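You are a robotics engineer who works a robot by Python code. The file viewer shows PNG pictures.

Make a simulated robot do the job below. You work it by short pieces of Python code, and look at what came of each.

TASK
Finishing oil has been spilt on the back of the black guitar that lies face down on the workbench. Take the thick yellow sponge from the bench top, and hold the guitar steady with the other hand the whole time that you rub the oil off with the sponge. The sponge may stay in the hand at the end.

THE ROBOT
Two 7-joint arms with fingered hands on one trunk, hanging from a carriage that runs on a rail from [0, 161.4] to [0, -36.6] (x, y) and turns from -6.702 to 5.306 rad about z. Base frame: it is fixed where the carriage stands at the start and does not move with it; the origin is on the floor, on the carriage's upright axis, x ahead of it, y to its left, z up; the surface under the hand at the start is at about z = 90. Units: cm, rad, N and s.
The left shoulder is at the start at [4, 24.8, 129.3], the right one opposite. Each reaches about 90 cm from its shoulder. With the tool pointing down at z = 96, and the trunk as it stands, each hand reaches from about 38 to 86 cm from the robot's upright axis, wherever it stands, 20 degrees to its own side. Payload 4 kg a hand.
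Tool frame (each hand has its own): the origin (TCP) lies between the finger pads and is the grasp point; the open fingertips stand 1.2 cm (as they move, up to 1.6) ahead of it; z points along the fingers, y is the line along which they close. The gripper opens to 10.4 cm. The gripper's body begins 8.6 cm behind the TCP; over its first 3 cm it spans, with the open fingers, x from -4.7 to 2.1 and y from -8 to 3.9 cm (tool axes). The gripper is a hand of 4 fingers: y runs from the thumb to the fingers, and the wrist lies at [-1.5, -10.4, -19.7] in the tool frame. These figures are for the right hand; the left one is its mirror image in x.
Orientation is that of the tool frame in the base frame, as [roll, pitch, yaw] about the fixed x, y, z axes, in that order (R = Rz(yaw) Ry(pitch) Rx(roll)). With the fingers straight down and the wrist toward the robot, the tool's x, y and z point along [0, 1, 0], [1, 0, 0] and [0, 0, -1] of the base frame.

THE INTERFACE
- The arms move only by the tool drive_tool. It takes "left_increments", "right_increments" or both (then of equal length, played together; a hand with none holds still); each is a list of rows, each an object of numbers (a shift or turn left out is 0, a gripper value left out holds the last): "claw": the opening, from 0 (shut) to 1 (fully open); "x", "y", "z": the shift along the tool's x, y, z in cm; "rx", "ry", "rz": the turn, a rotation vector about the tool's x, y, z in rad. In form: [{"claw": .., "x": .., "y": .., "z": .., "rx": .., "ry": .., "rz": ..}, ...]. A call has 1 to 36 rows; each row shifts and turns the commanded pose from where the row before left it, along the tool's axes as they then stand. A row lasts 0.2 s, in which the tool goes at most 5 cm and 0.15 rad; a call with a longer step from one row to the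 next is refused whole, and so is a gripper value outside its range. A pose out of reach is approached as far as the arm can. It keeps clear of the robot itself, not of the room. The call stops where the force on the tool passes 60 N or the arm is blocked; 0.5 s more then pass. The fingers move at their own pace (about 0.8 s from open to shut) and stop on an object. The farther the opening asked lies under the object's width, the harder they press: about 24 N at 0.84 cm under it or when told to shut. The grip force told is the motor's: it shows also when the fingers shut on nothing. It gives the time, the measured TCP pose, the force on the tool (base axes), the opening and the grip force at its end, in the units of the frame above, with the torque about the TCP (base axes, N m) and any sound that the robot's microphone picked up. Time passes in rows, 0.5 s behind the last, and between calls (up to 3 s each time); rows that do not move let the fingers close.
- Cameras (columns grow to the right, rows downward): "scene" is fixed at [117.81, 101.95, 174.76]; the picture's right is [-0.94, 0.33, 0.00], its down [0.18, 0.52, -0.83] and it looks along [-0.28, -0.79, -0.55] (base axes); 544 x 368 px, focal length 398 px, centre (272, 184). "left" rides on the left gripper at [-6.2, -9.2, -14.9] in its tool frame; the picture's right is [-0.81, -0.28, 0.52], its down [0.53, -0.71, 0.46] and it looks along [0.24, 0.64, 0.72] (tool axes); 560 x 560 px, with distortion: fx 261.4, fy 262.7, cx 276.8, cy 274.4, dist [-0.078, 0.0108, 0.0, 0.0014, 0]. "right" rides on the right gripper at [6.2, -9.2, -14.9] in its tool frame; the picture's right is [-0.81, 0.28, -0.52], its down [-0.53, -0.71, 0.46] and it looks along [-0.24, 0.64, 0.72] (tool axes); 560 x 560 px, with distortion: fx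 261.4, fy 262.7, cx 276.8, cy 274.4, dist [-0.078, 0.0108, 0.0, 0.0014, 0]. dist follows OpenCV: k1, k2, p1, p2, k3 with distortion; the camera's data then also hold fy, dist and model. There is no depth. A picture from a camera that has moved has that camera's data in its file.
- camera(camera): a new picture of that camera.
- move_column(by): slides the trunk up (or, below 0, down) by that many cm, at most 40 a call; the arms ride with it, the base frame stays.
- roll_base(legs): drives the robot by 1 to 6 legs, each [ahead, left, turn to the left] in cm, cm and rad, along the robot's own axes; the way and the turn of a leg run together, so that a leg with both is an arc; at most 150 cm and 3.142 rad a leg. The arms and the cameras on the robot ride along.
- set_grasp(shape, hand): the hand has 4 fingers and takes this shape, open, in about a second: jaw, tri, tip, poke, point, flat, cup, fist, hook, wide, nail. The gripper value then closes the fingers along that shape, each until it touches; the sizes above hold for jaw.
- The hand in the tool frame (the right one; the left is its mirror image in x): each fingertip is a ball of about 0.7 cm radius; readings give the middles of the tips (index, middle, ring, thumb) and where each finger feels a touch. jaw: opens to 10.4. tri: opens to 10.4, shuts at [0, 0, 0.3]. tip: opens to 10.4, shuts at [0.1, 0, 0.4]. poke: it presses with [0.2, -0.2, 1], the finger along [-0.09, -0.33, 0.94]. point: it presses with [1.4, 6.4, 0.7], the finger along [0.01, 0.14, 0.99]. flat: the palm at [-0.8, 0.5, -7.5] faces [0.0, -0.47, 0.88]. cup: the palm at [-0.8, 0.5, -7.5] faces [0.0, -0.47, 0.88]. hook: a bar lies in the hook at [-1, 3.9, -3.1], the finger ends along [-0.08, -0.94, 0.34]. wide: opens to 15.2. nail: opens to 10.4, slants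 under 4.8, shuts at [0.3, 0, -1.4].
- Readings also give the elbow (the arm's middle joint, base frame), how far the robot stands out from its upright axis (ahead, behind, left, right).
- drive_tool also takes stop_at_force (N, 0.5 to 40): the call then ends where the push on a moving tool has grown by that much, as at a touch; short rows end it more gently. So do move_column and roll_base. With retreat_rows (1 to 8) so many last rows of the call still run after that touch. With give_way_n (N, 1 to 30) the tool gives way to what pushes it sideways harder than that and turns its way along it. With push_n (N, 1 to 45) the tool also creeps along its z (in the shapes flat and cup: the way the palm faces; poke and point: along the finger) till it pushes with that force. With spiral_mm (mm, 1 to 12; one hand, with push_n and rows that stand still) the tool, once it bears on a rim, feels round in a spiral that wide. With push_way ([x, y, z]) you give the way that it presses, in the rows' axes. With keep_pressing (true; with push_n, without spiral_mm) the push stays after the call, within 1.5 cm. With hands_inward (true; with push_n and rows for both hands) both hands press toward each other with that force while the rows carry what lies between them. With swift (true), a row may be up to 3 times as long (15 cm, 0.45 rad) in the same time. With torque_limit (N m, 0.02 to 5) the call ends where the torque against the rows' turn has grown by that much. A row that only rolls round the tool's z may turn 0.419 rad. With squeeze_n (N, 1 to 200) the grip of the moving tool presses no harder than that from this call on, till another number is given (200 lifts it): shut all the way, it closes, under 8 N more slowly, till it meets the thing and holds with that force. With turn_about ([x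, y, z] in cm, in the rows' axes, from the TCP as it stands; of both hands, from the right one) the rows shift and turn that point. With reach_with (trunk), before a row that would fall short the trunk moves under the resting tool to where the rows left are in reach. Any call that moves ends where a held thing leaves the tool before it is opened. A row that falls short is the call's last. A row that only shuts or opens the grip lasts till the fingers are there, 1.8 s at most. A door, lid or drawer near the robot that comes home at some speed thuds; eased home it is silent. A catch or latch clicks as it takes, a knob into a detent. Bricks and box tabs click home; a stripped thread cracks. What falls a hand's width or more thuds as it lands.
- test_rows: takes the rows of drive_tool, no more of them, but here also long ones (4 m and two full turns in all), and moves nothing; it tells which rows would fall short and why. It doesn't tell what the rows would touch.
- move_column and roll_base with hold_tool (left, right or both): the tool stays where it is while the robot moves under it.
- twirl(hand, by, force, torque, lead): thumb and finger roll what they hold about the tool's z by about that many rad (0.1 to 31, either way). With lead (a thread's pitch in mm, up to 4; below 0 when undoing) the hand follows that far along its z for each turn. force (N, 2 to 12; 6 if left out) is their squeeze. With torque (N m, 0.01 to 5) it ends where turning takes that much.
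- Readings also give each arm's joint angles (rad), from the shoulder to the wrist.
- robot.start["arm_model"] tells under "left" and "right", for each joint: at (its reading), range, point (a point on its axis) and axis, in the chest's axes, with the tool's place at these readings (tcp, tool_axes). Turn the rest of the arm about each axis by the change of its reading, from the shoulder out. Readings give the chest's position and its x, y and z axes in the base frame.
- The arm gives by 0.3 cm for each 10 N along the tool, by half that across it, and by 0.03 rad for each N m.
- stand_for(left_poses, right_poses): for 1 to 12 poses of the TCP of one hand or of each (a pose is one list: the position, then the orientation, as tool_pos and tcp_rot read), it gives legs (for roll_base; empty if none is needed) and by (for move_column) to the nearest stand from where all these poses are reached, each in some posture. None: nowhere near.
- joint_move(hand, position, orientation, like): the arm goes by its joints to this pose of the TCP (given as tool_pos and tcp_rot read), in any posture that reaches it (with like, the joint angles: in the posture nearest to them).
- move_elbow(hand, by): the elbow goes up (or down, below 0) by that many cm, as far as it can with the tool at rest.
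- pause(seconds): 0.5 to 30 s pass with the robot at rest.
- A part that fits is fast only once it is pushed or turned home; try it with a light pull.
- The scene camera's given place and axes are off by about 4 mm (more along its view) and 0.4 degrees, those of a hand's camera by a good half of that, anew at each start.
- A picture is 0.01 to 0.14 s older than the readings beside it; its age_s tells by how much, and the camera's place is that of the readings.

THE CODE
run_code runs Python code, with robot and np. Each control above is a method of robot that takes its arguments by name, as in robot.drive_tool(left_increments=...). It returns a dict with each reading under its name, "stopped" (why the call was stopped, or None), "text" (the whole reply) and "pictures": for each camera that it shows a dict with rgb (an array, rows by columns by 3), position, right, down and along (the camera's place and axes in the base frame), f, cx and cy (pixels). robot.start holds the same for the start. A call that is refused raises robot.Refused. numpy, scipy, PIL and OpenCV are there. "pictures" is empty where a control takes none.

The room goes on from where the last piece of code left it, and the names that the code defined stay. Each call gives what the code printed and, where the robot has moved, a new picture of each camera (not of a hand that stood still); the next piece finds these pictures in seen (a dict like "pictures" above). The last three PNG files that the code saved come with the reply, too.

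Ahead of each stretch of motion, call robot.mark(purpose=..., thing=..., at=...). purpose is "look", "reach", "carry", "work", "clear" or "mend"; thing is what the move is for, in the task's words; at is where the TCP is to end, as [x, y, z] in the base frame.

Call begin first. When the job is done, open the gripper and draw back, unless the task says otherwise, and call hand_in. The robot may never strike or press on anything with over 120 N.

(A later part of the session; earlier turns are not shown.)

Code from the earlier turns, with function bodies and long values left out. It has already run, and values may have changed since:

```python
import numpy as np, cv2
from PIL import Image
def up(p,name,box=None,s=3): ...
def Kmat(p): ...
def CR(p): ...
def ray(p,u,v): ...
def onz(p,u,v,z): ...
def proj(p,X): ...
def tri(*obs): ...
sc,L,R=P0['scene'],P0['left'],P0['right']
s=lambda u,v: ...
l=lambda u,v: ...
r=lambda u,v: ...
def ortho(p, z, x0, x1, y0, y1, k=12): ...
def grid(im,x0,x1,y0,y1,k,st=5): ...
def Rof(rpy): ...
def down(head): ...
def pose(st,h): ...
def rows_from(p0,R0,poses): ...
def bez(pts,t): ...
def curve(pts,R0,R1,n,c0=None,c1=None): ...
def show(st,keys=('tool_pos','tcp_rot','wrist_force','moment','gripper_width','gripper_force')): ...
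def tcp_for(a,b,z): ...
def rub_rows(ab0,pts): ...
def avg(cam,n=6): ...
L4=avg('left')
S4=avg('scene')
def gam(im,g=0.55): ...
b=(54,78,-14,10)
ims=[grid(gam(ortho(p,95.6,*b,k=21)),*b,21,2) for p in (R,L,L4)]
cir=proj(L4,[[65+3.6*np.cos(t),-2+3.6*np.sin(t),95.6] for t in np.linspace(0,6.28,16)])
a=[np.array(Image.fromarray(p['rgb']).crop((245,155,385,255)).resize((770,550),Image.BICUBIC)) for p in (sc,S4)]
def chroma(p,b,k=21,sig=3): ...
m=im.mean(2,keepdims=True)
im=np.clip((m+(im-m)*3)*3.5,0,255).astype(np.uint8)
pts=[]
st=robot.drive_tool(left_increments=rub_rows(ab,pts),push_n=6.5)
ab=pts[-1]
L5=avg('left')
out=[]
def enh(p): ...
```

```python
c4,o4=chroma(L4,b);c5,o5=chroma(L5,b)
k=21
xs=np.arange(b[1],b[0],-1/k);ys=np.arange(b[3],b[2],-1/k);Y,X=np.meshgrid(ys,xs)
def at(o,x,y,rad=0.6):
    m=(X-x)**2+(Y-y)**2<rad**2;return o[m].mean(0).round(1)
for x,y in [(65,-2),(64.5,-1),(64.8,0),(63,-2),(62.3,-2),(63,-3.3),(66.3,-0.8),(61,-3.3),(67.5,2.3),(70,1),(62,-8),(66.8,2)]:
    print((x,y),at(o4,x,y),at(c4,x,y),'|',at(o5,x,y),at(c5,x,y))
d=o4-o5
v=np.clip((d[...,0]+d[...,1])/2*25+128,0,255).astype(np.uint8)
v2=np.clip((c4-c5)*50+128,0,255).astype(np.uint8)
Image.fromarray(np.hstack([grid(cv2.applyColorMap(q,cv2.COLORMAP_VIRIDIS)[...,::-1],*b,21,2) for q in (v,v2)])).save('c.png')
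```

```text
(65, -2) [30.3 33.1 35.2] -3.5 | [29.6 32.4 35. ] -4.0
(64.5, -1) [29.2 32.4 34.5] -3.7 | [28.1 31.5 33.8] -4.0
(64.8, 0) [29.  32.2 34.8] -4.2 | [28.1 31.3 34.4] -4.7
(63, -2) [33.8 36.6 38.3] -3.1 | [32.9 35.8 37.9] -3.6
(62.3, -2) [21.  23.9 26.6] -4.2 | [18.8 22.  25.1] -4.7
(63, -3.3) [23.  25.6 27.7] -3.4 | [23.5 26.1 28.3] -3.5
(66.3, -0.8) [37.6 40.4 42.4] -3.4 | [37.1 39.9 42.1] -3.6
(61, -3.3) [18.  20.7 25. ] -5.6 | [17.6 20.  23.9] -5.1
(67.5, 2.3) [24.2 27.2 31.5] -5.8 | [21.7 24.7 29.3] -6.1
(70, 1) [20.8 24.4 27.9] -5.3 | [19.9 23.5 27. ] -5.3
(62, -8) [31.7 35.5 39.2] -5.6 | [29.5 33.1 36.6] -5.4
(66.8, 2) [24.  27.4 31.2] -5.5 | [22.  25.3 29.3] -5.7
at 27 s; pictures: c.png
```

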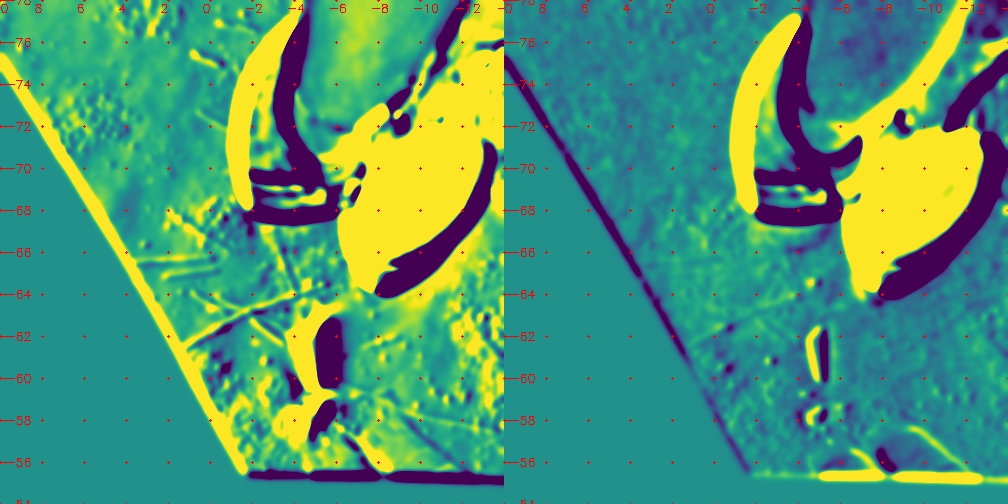

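```python
p0,R0=pose(st,'left')
end=np.array([65.0,10.0,107.0])
robot.mark(purpose="clear",thing="thick yellow sponge (off the guitar)",at=[float(v) for v in end])
n=10;path=[]
pts=[p0,p0+[0,0,9],[67,1,107],end]
for i in range(1,n+1):
    u=i/n;t=0.4*u+0.6*(3*u*u-2*u**3);k=np.clip((t-0.15)/0.85,0,1)
    path.append((bez(pts,t),down(-50+15*k)))
st=robot.drive_tool(left_increments=rows_from(p0,R0,path))
print(st['text'])
L6=avg('left');S6=avg('scene')
ims=[grid(gam(ortho(p,95.6,*b,k=21)),*b,21,2) for p in (L,L6,S6)]
out=[]
for p in (L,L6,S6):
    c,o=chroma(p,b)
    v=np.clip((c+10)/16*255,0,255).astype(np.uint8)
    out.append(grid(cv2.applyColorMap(v,cv2.COLORMAP_VIRIDIS)[...,::-1],*b,21,2))
    print([float(at(c,*q)) for q in [(65,-2),(64.5,-1),(63,-2),(66.5,-1),(67.5,2.3),(70,1),(70,-3)]])
Image.fromarray(np.vstack([np.hstack(ims),np.hstack(out)])).save('c.png')
up(L6,'l.png',None,2)
```

```text
time: 30.0
left_tool_pos: [65.03, 10.21, 106.5]
left_tcp_rot: [3.135, -0.007, 0.957]
left_wrist_force: [0.1, 0.0, -0.7]
left_moment: [-0.02, 0.05, -0.02]
left_gripper_width: 0.34
left_gripper_force: 23.9
left_shape: jaw
left_fingertips: [[-0.63, 0.1, 0.44], [1.09, -0.18, 0.41], [2.84, 0.18, 0.09], [-0.68, -2.82, 0.24]]
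left_joint angles: [0.976, 0.449, -0.771, 1.501, 0.895, -1.319, 0.082]
left_elbow: [30.1, 37.1, 114.27]
right_tool_pos: [51.87, -8.31, 96.62]
right_tcp_rot: [3.131, -0.003, 2.271]
right_wrist_force: [1.5, 1.3, 14.2]
right_still pressing with: 14
right_moment: [0.11, 0.06, -0.04]
right_gripper_width: 4.37
right_gripper_force: 0.3
right_shape: jaw
right_fingertips: [[0.6, 2.98, 0.36], [-1.12, 2.96, 0.4], [-2.67, 3.11, -0.04], [0.11, -2.74, 0.2]]
right_touch: [[1.07, 3.07, 1.26], [-0.78, 2.9, 1.15], -, [0.37, -3.01, 1.15]]
right_joint angles: [0.887, 0.759, -1.134, 1.932, -2.274, 1.054, -2.751]
right_elbow: [24.14, -45.38, 114.12]
left joints allow a turn about the tool's z of: [1.396, -1.571]
trunk travel left (down, up): [-57.5, 18.8]
robot x, y, heading: [0.06, -0.16, 0.002]
stands out: [70.3, 9.4, 45.3, 52.8]
chest position: [0.08, -0.05, 129.22]
chest axes: [[1.0, 0.0, 0.0009], [0.0, 1.0, 0.0], [-0.0009, 0.0, 1.0]]
[10.100000381469727, 8.0, 10.800000190734863, 7.300000190734863, -6.400000095367432, -5.800000190734863, -6.699999809265137]
[-6.099999904632568, -5.800000190734863, -4.5, -4.199999809265137, -4.900000095367432, -5.400000095367432, -6.400000095367432]
[-3.299999952316284, -3.200000047683716, -3.5999999046325684, -3.5999999046325684, -3.5999999046325684, -4.400000095367432, -4.800000190734863]
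at 30 s; pictures: scene, left, c.png, l.png
```

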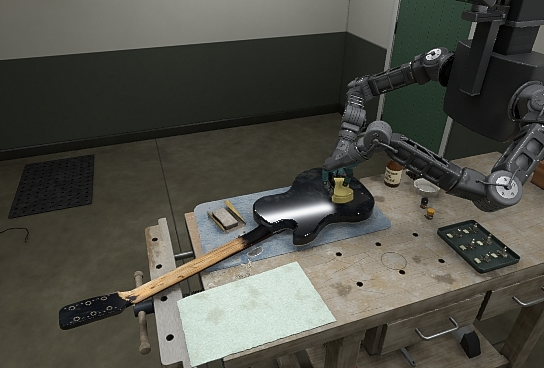

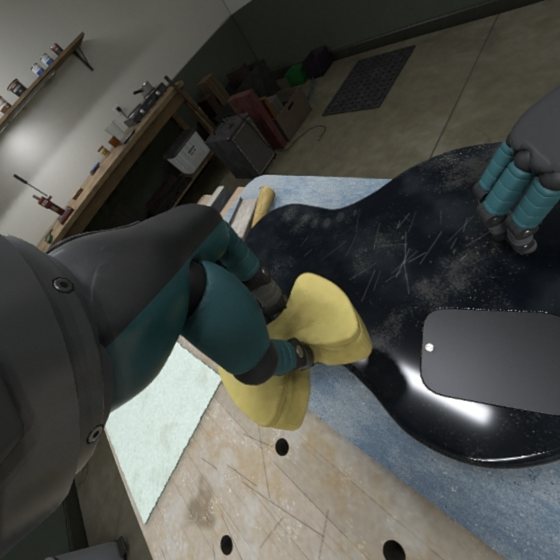

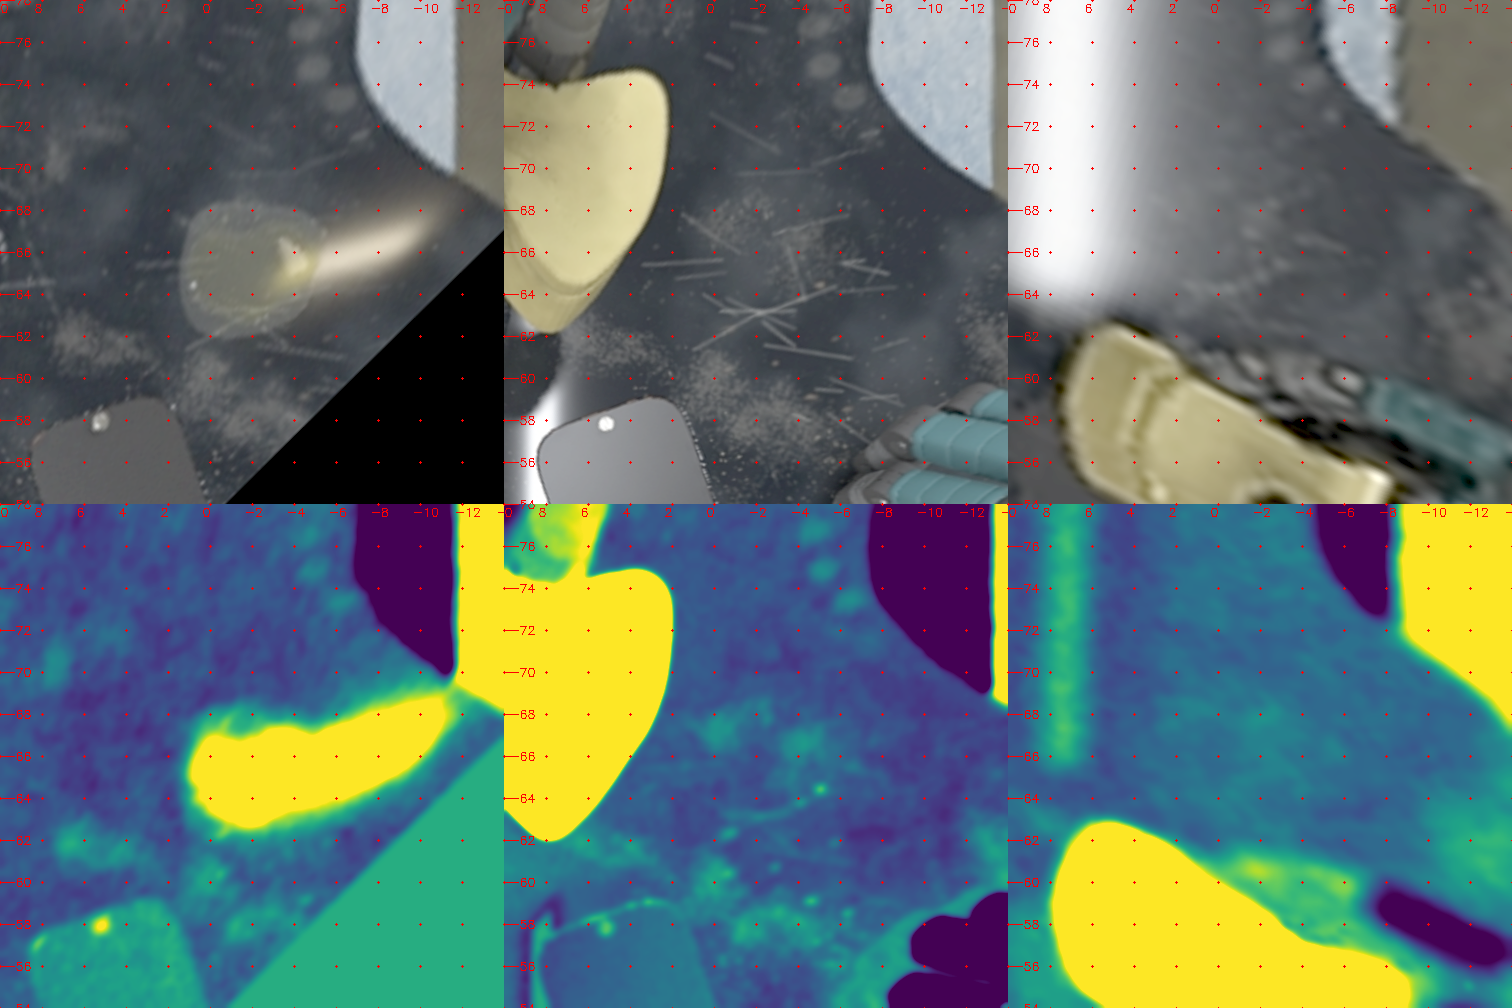

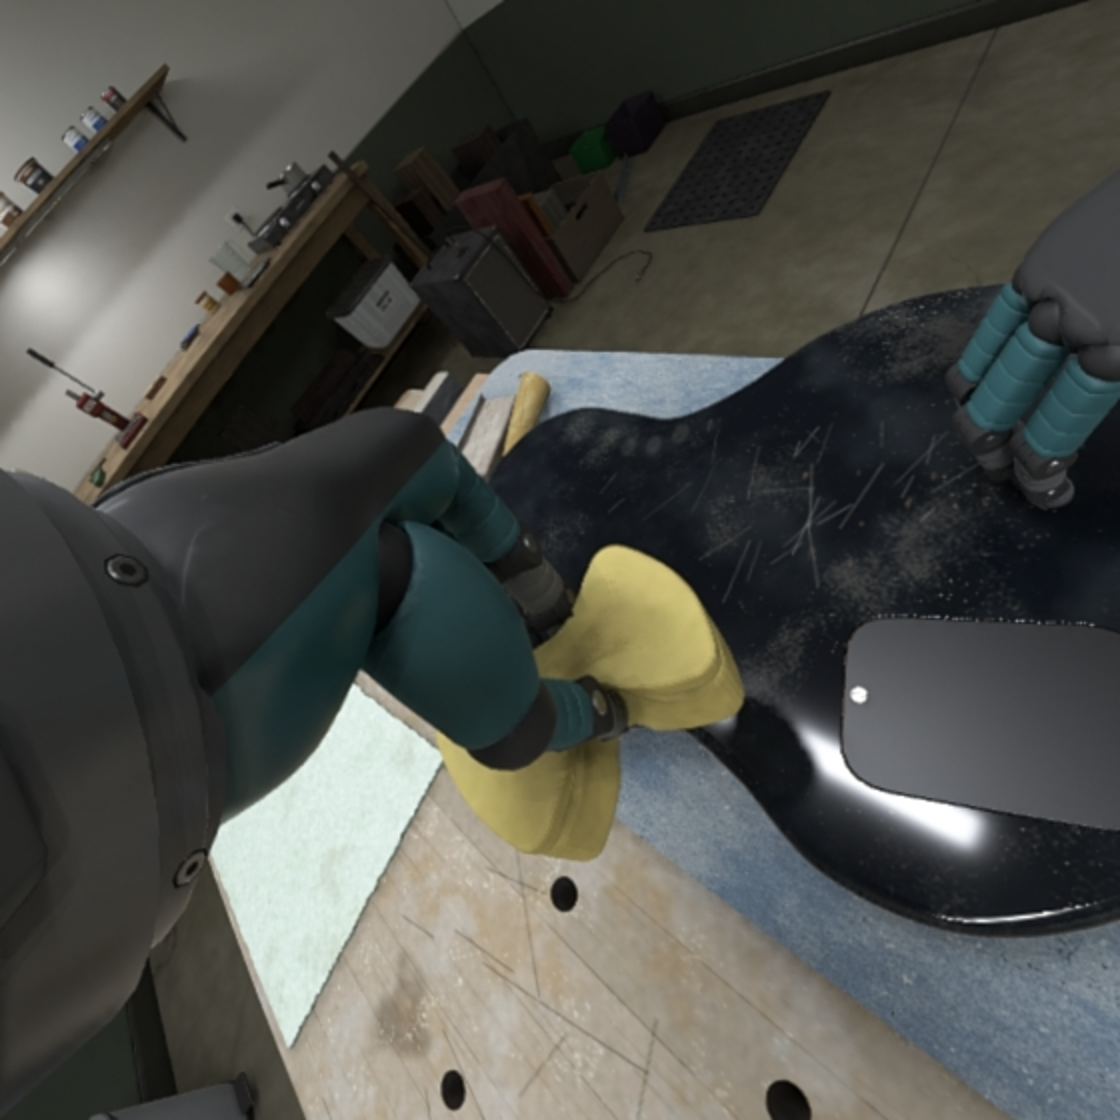

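```python
p0,R0=pose(st,'right')
end=np.array([51.0,-14.0,110.0])
robot.mark(purpose="clear",thing="black guitar (let go)",at=[float(v) for v in end])
path=[(p0+[0,0,z],R0) for z in (0.3,0.7,1.3,2.3)]+curve([p0+[0,0,2.3],p0+[0,0,10],end],R0,down(30),7,0.45,1.0)
st=robot.drive_tool(right_increments=rows_from(p0,R0,path))
print(st['text'])
S7=avg('scene');R7=avg('right',4);L7=avg('left',4)
a=[np.array(Image.fromarray(p['rgb']).crop((40,130,544,368)).resize((1260,595),Image.BICUBIC)) for p in (sc,S7)]
Image.fromarray(np.vstack(a)).save('s.png')
bb=(42,92,-22,20)
Image.fromarray(np.hstack([grid(gam(ortho(p,95.7,*bb,k=12),.7),*bb,12) for p in (R,R7,L7)])).save('g.png')
up(R7,'r.png',None,2)
```

```text
time: 30.9
left_tool_pos: [64.91, 10.33, 106.52]
left_tcp_rot: [3.135, -0.005, 0.956]
left_wrist_force: [0.6, -0.1, 0.0]
left_moment: [0.02, -0.02, -0.02]
left_gripper_width: 0.34
left_gripper_force: 23.7
left_shape: jaw
left_fingertips: [[-0.63, 0.1, 0.44], [1.09, -0.18, 0.41], [2.84, 0.18, 0.09], [-0.68, -2.82, 0.24]]
left_joint angles: [0.976, 0.449, -0.771, 1.501, 0.895, -1.319, 0.082]
left_elbow: [30.1, 37.1, 114.27]
right_tool_pos: [51.72, -8.11, 96.76]
right_tcp_rot: [3.132, -0.002, 2.273]
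right_wrist_force: [0.7, 0.1, 1.4]
right_moment: [0.0, 0.0, -0.02]
right_gripper_width: 4.78
right_gripper_force: 0.0
right_shape: jaw
right_fingertips: [[0.6, 2.98, 0.36], [-1.12, 2.96, 0.4], [-2.67, 3.11, -0.04], [0.01, -3.41, 0.28]]
right_touch: [[0.99, 3.17, 1.17], -, -, [0.44, -3.78, 1.23]]
right_joint angles: [0.89, 0.763, -1.134, 1.939, -2.276, 1.059, -2.747]
right_elbow: [24.46, -45.12, 114.2]
right joints allow a turn about the tool's z of: [5.934, -0.175]
trunk travel left (down, up): [-57.4, 18.9]
robot x, y, heading: [0.06, -0.16, 0.002]
stands out: [70.2, 9.4, 45.3, 52.9]
chest position: [0.04, -0.08, 129.2]
chest axes: [[1.0, -0.0001, 0.0001], [0.0001, 1.0, 0.0], [-0.0001, 0.0, 1.0]]
stopped in row 3 (right hand): the held thing left the tool; the commanded pose is now the measured one
at 31 s; pictures: scene, right, s.png, g.png, r.png
```

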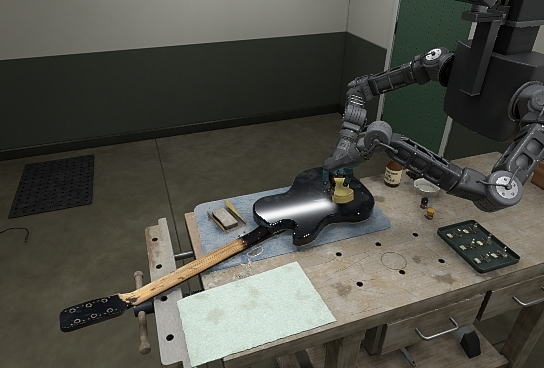

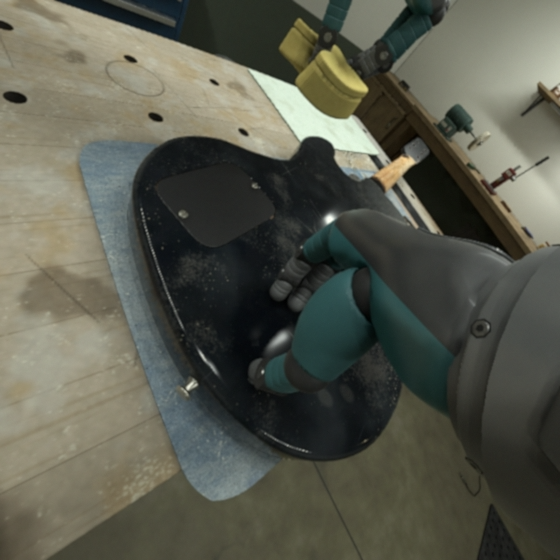

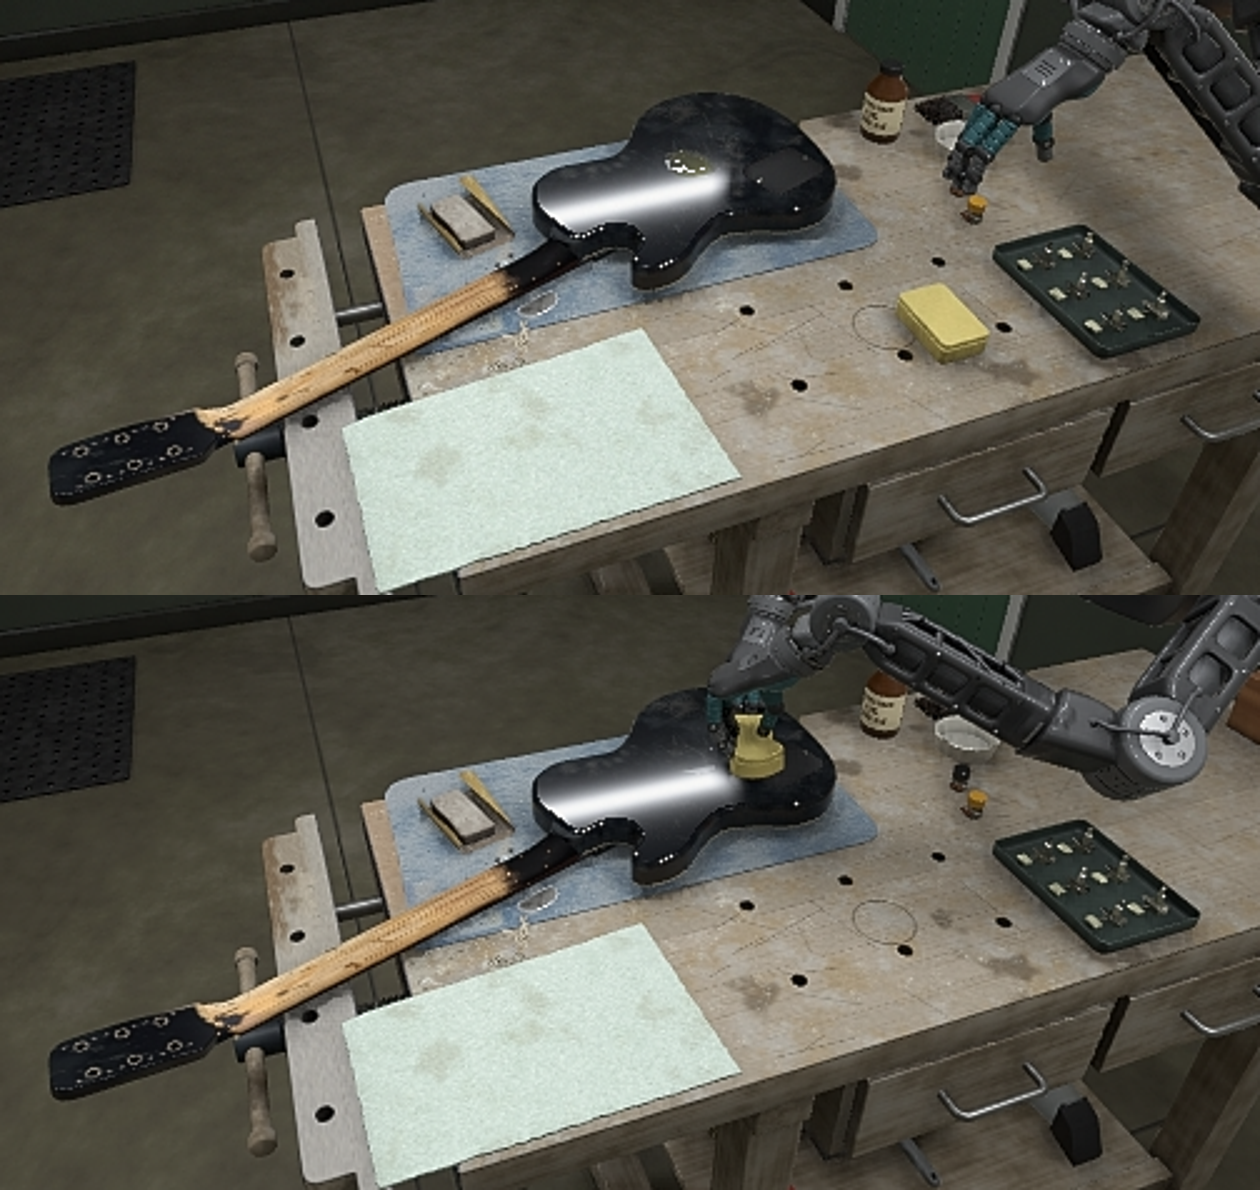

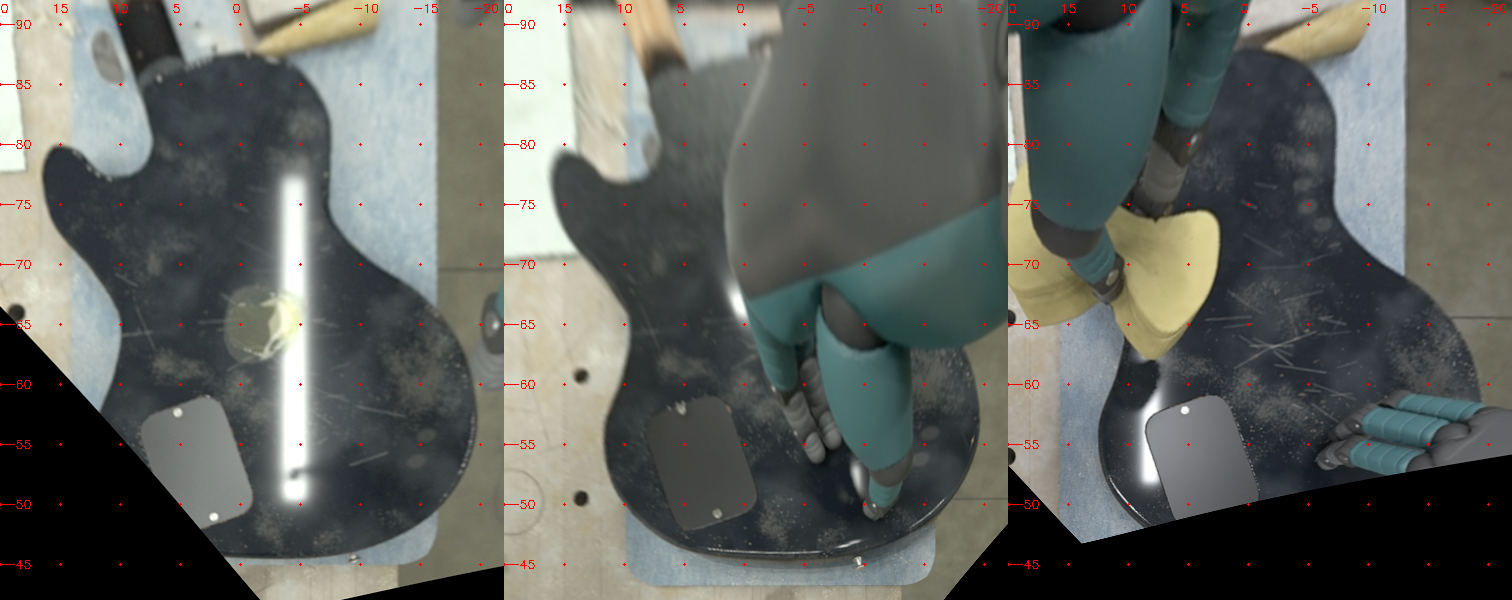

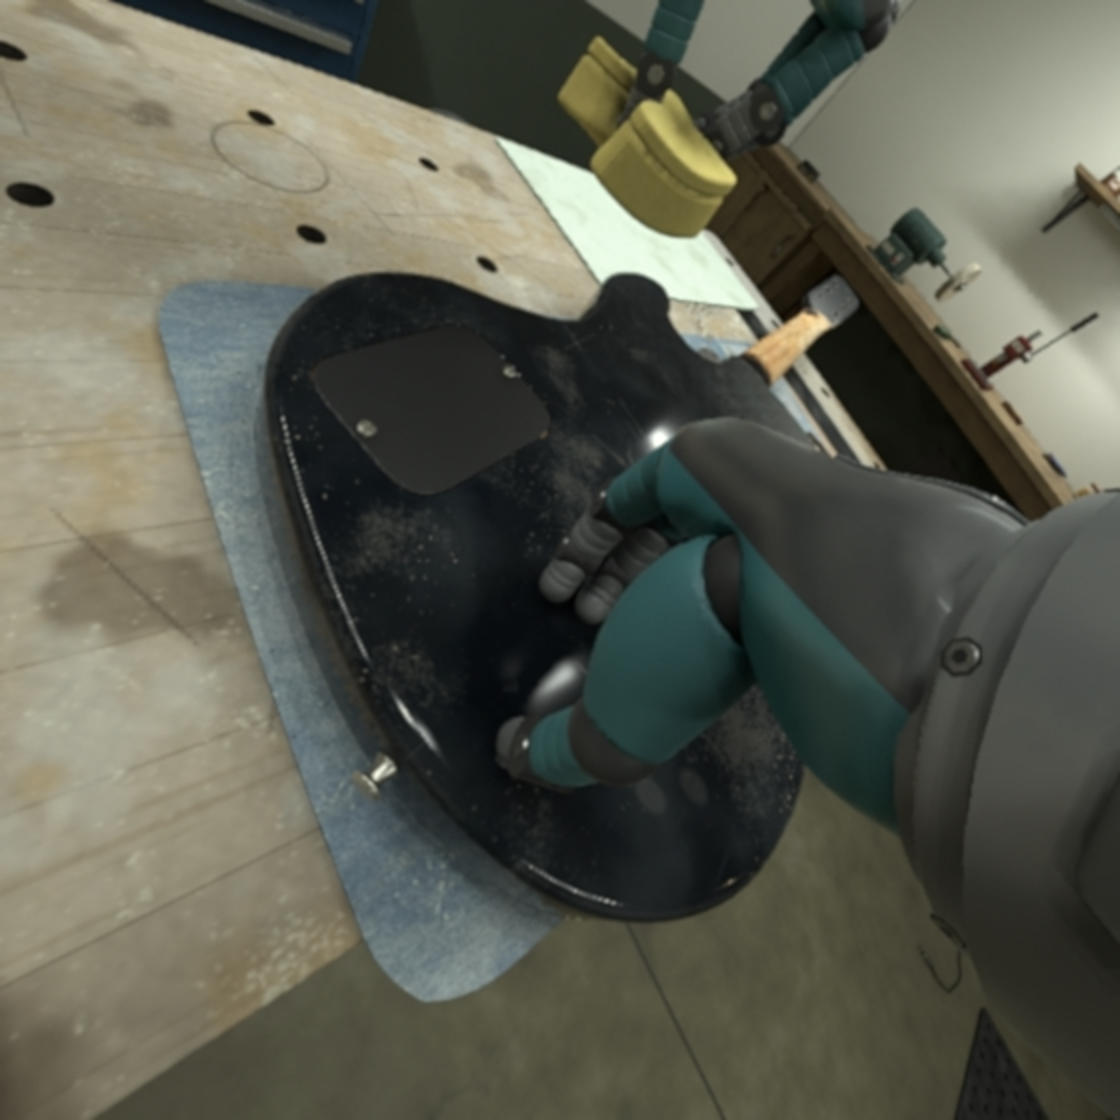

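```python
p0,R0=pose(st,'right')
robot.mark(purpose="clear",thing="black guitar (let go)",at=[float(v) for v in end])
path=curve([p0,p0+[0,0,9],end],R0,down(30),9)
path=[(q[0],q[1],c) for q,c in zip(path,[0.47,0.5,0.56,0.65,0.75,0.85,0.93,1,1])]
st=robot.drive_tool(right_increments=rows_from(p0,R0,path))
print(st['text'])
S7=avg('scene');R7=avg('right',4);L7=avg('left',4)
Image.fromarray(np.hstack([grid(gam(ortho(p,95.7,*bb,k=12),.7),*bb,12) for p in (R,R7,L7)])).save('g.png')
up(R7,'r.png',None,2)
```

```text
time: 33.2
left_tool_pos: [64.9, 10.33, 106.49]
left_tcp_rot: [3.135, -0.005, 0.956]
left_wrist_force: [0.3, 0.3, 0.3]
left_moment: [-0.01, 0.0, 0.01]
left_gripper_width: 0.34
left_gripper_force: 24.0
left_shape: jaw
left_fingertips: [[-0.63, 0.1, 0.44], [1.09, -0.18, 0.41], [2.84, 0.18, 0.09], [-0.68, -2.82, 0.24]]
left_joint angles: [0.976, 0.45, -0.771, 1.501, 0.895, -1.319, 0.082]
left_elbow: [30.1, 37.1, 114.27]
right_tool_pos: [50.9, -14.03, 110.23]
right_tcp_rot: [3.139, 0.006, 2.096]
right_wrist_force: [-0.3, -1.2, -0.2]
right_moment: [0.01, -0.02, 0.0]
right_gripper_width: 9.84
right_gripper_force: 0.1
right_shape: jaw
right_fingertips: [[0.51, 5.66, 0.31], [-1.16, 5.83, 0.36], [-2.74, 5.96, 0.13], [0.02, -5.97, 0.18]]
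right_joint angles: [1.056, 0.909, -0.976, 2.108, -2.091, 1.316, -2.599]
right_elbow: [23.87, -48.76, 120.12]
right joints allow a turn about the tool's z of: [5.76, -0.349]
trunk travel left (down, up): [-57.4, 18.9]
robot x, y, heading: [0.06, -0.16, 0.002]
stands out: [70.2, 9.4, 45.3, 56.7]
chest position: [0.03, -0.07, 129.21]
chest axes: [[1.0, 0.0, 0.0], [0.0, 1.0, 0.0001], [0.0, -0.0001, 1.0]]
at 33 s; pictures: scene, right, g.png, r.png
```

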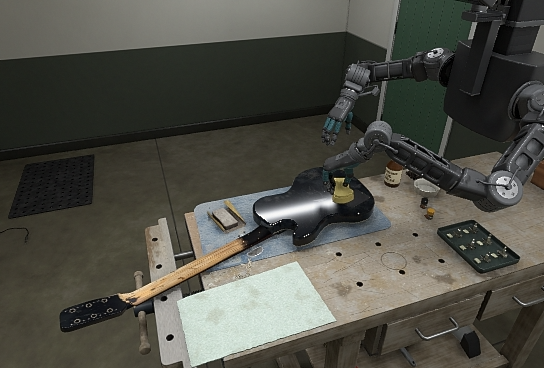

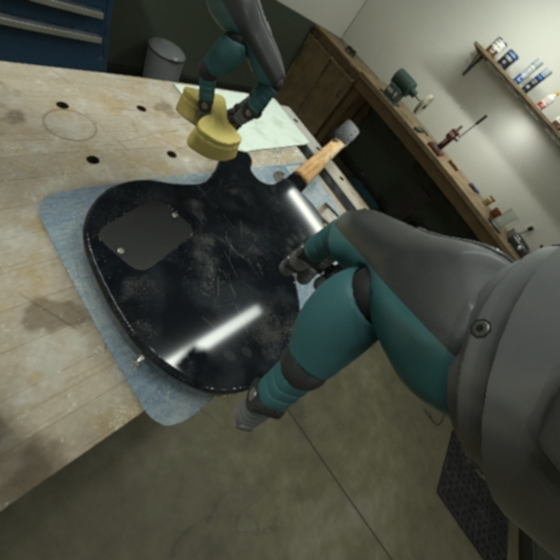

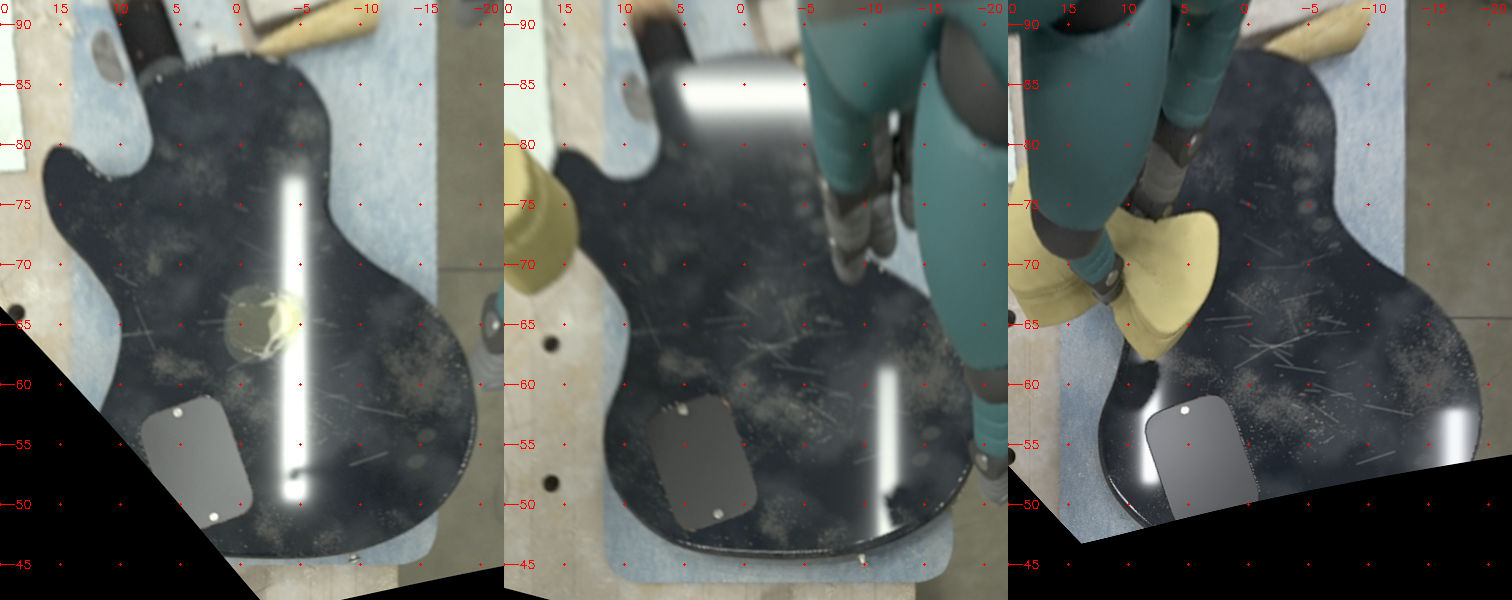

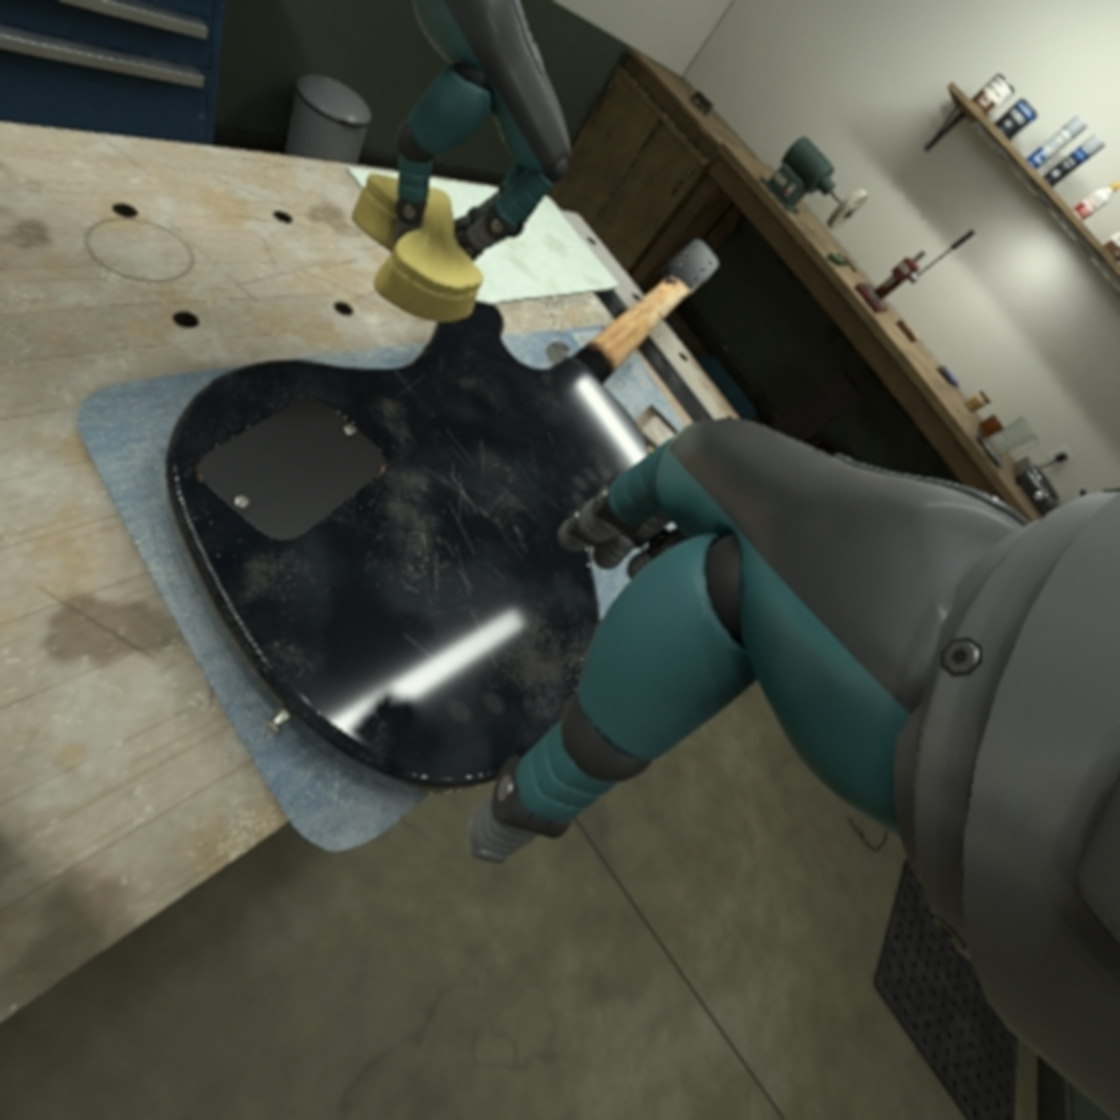

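Request:
hand_in()

```text
Handed in.
```

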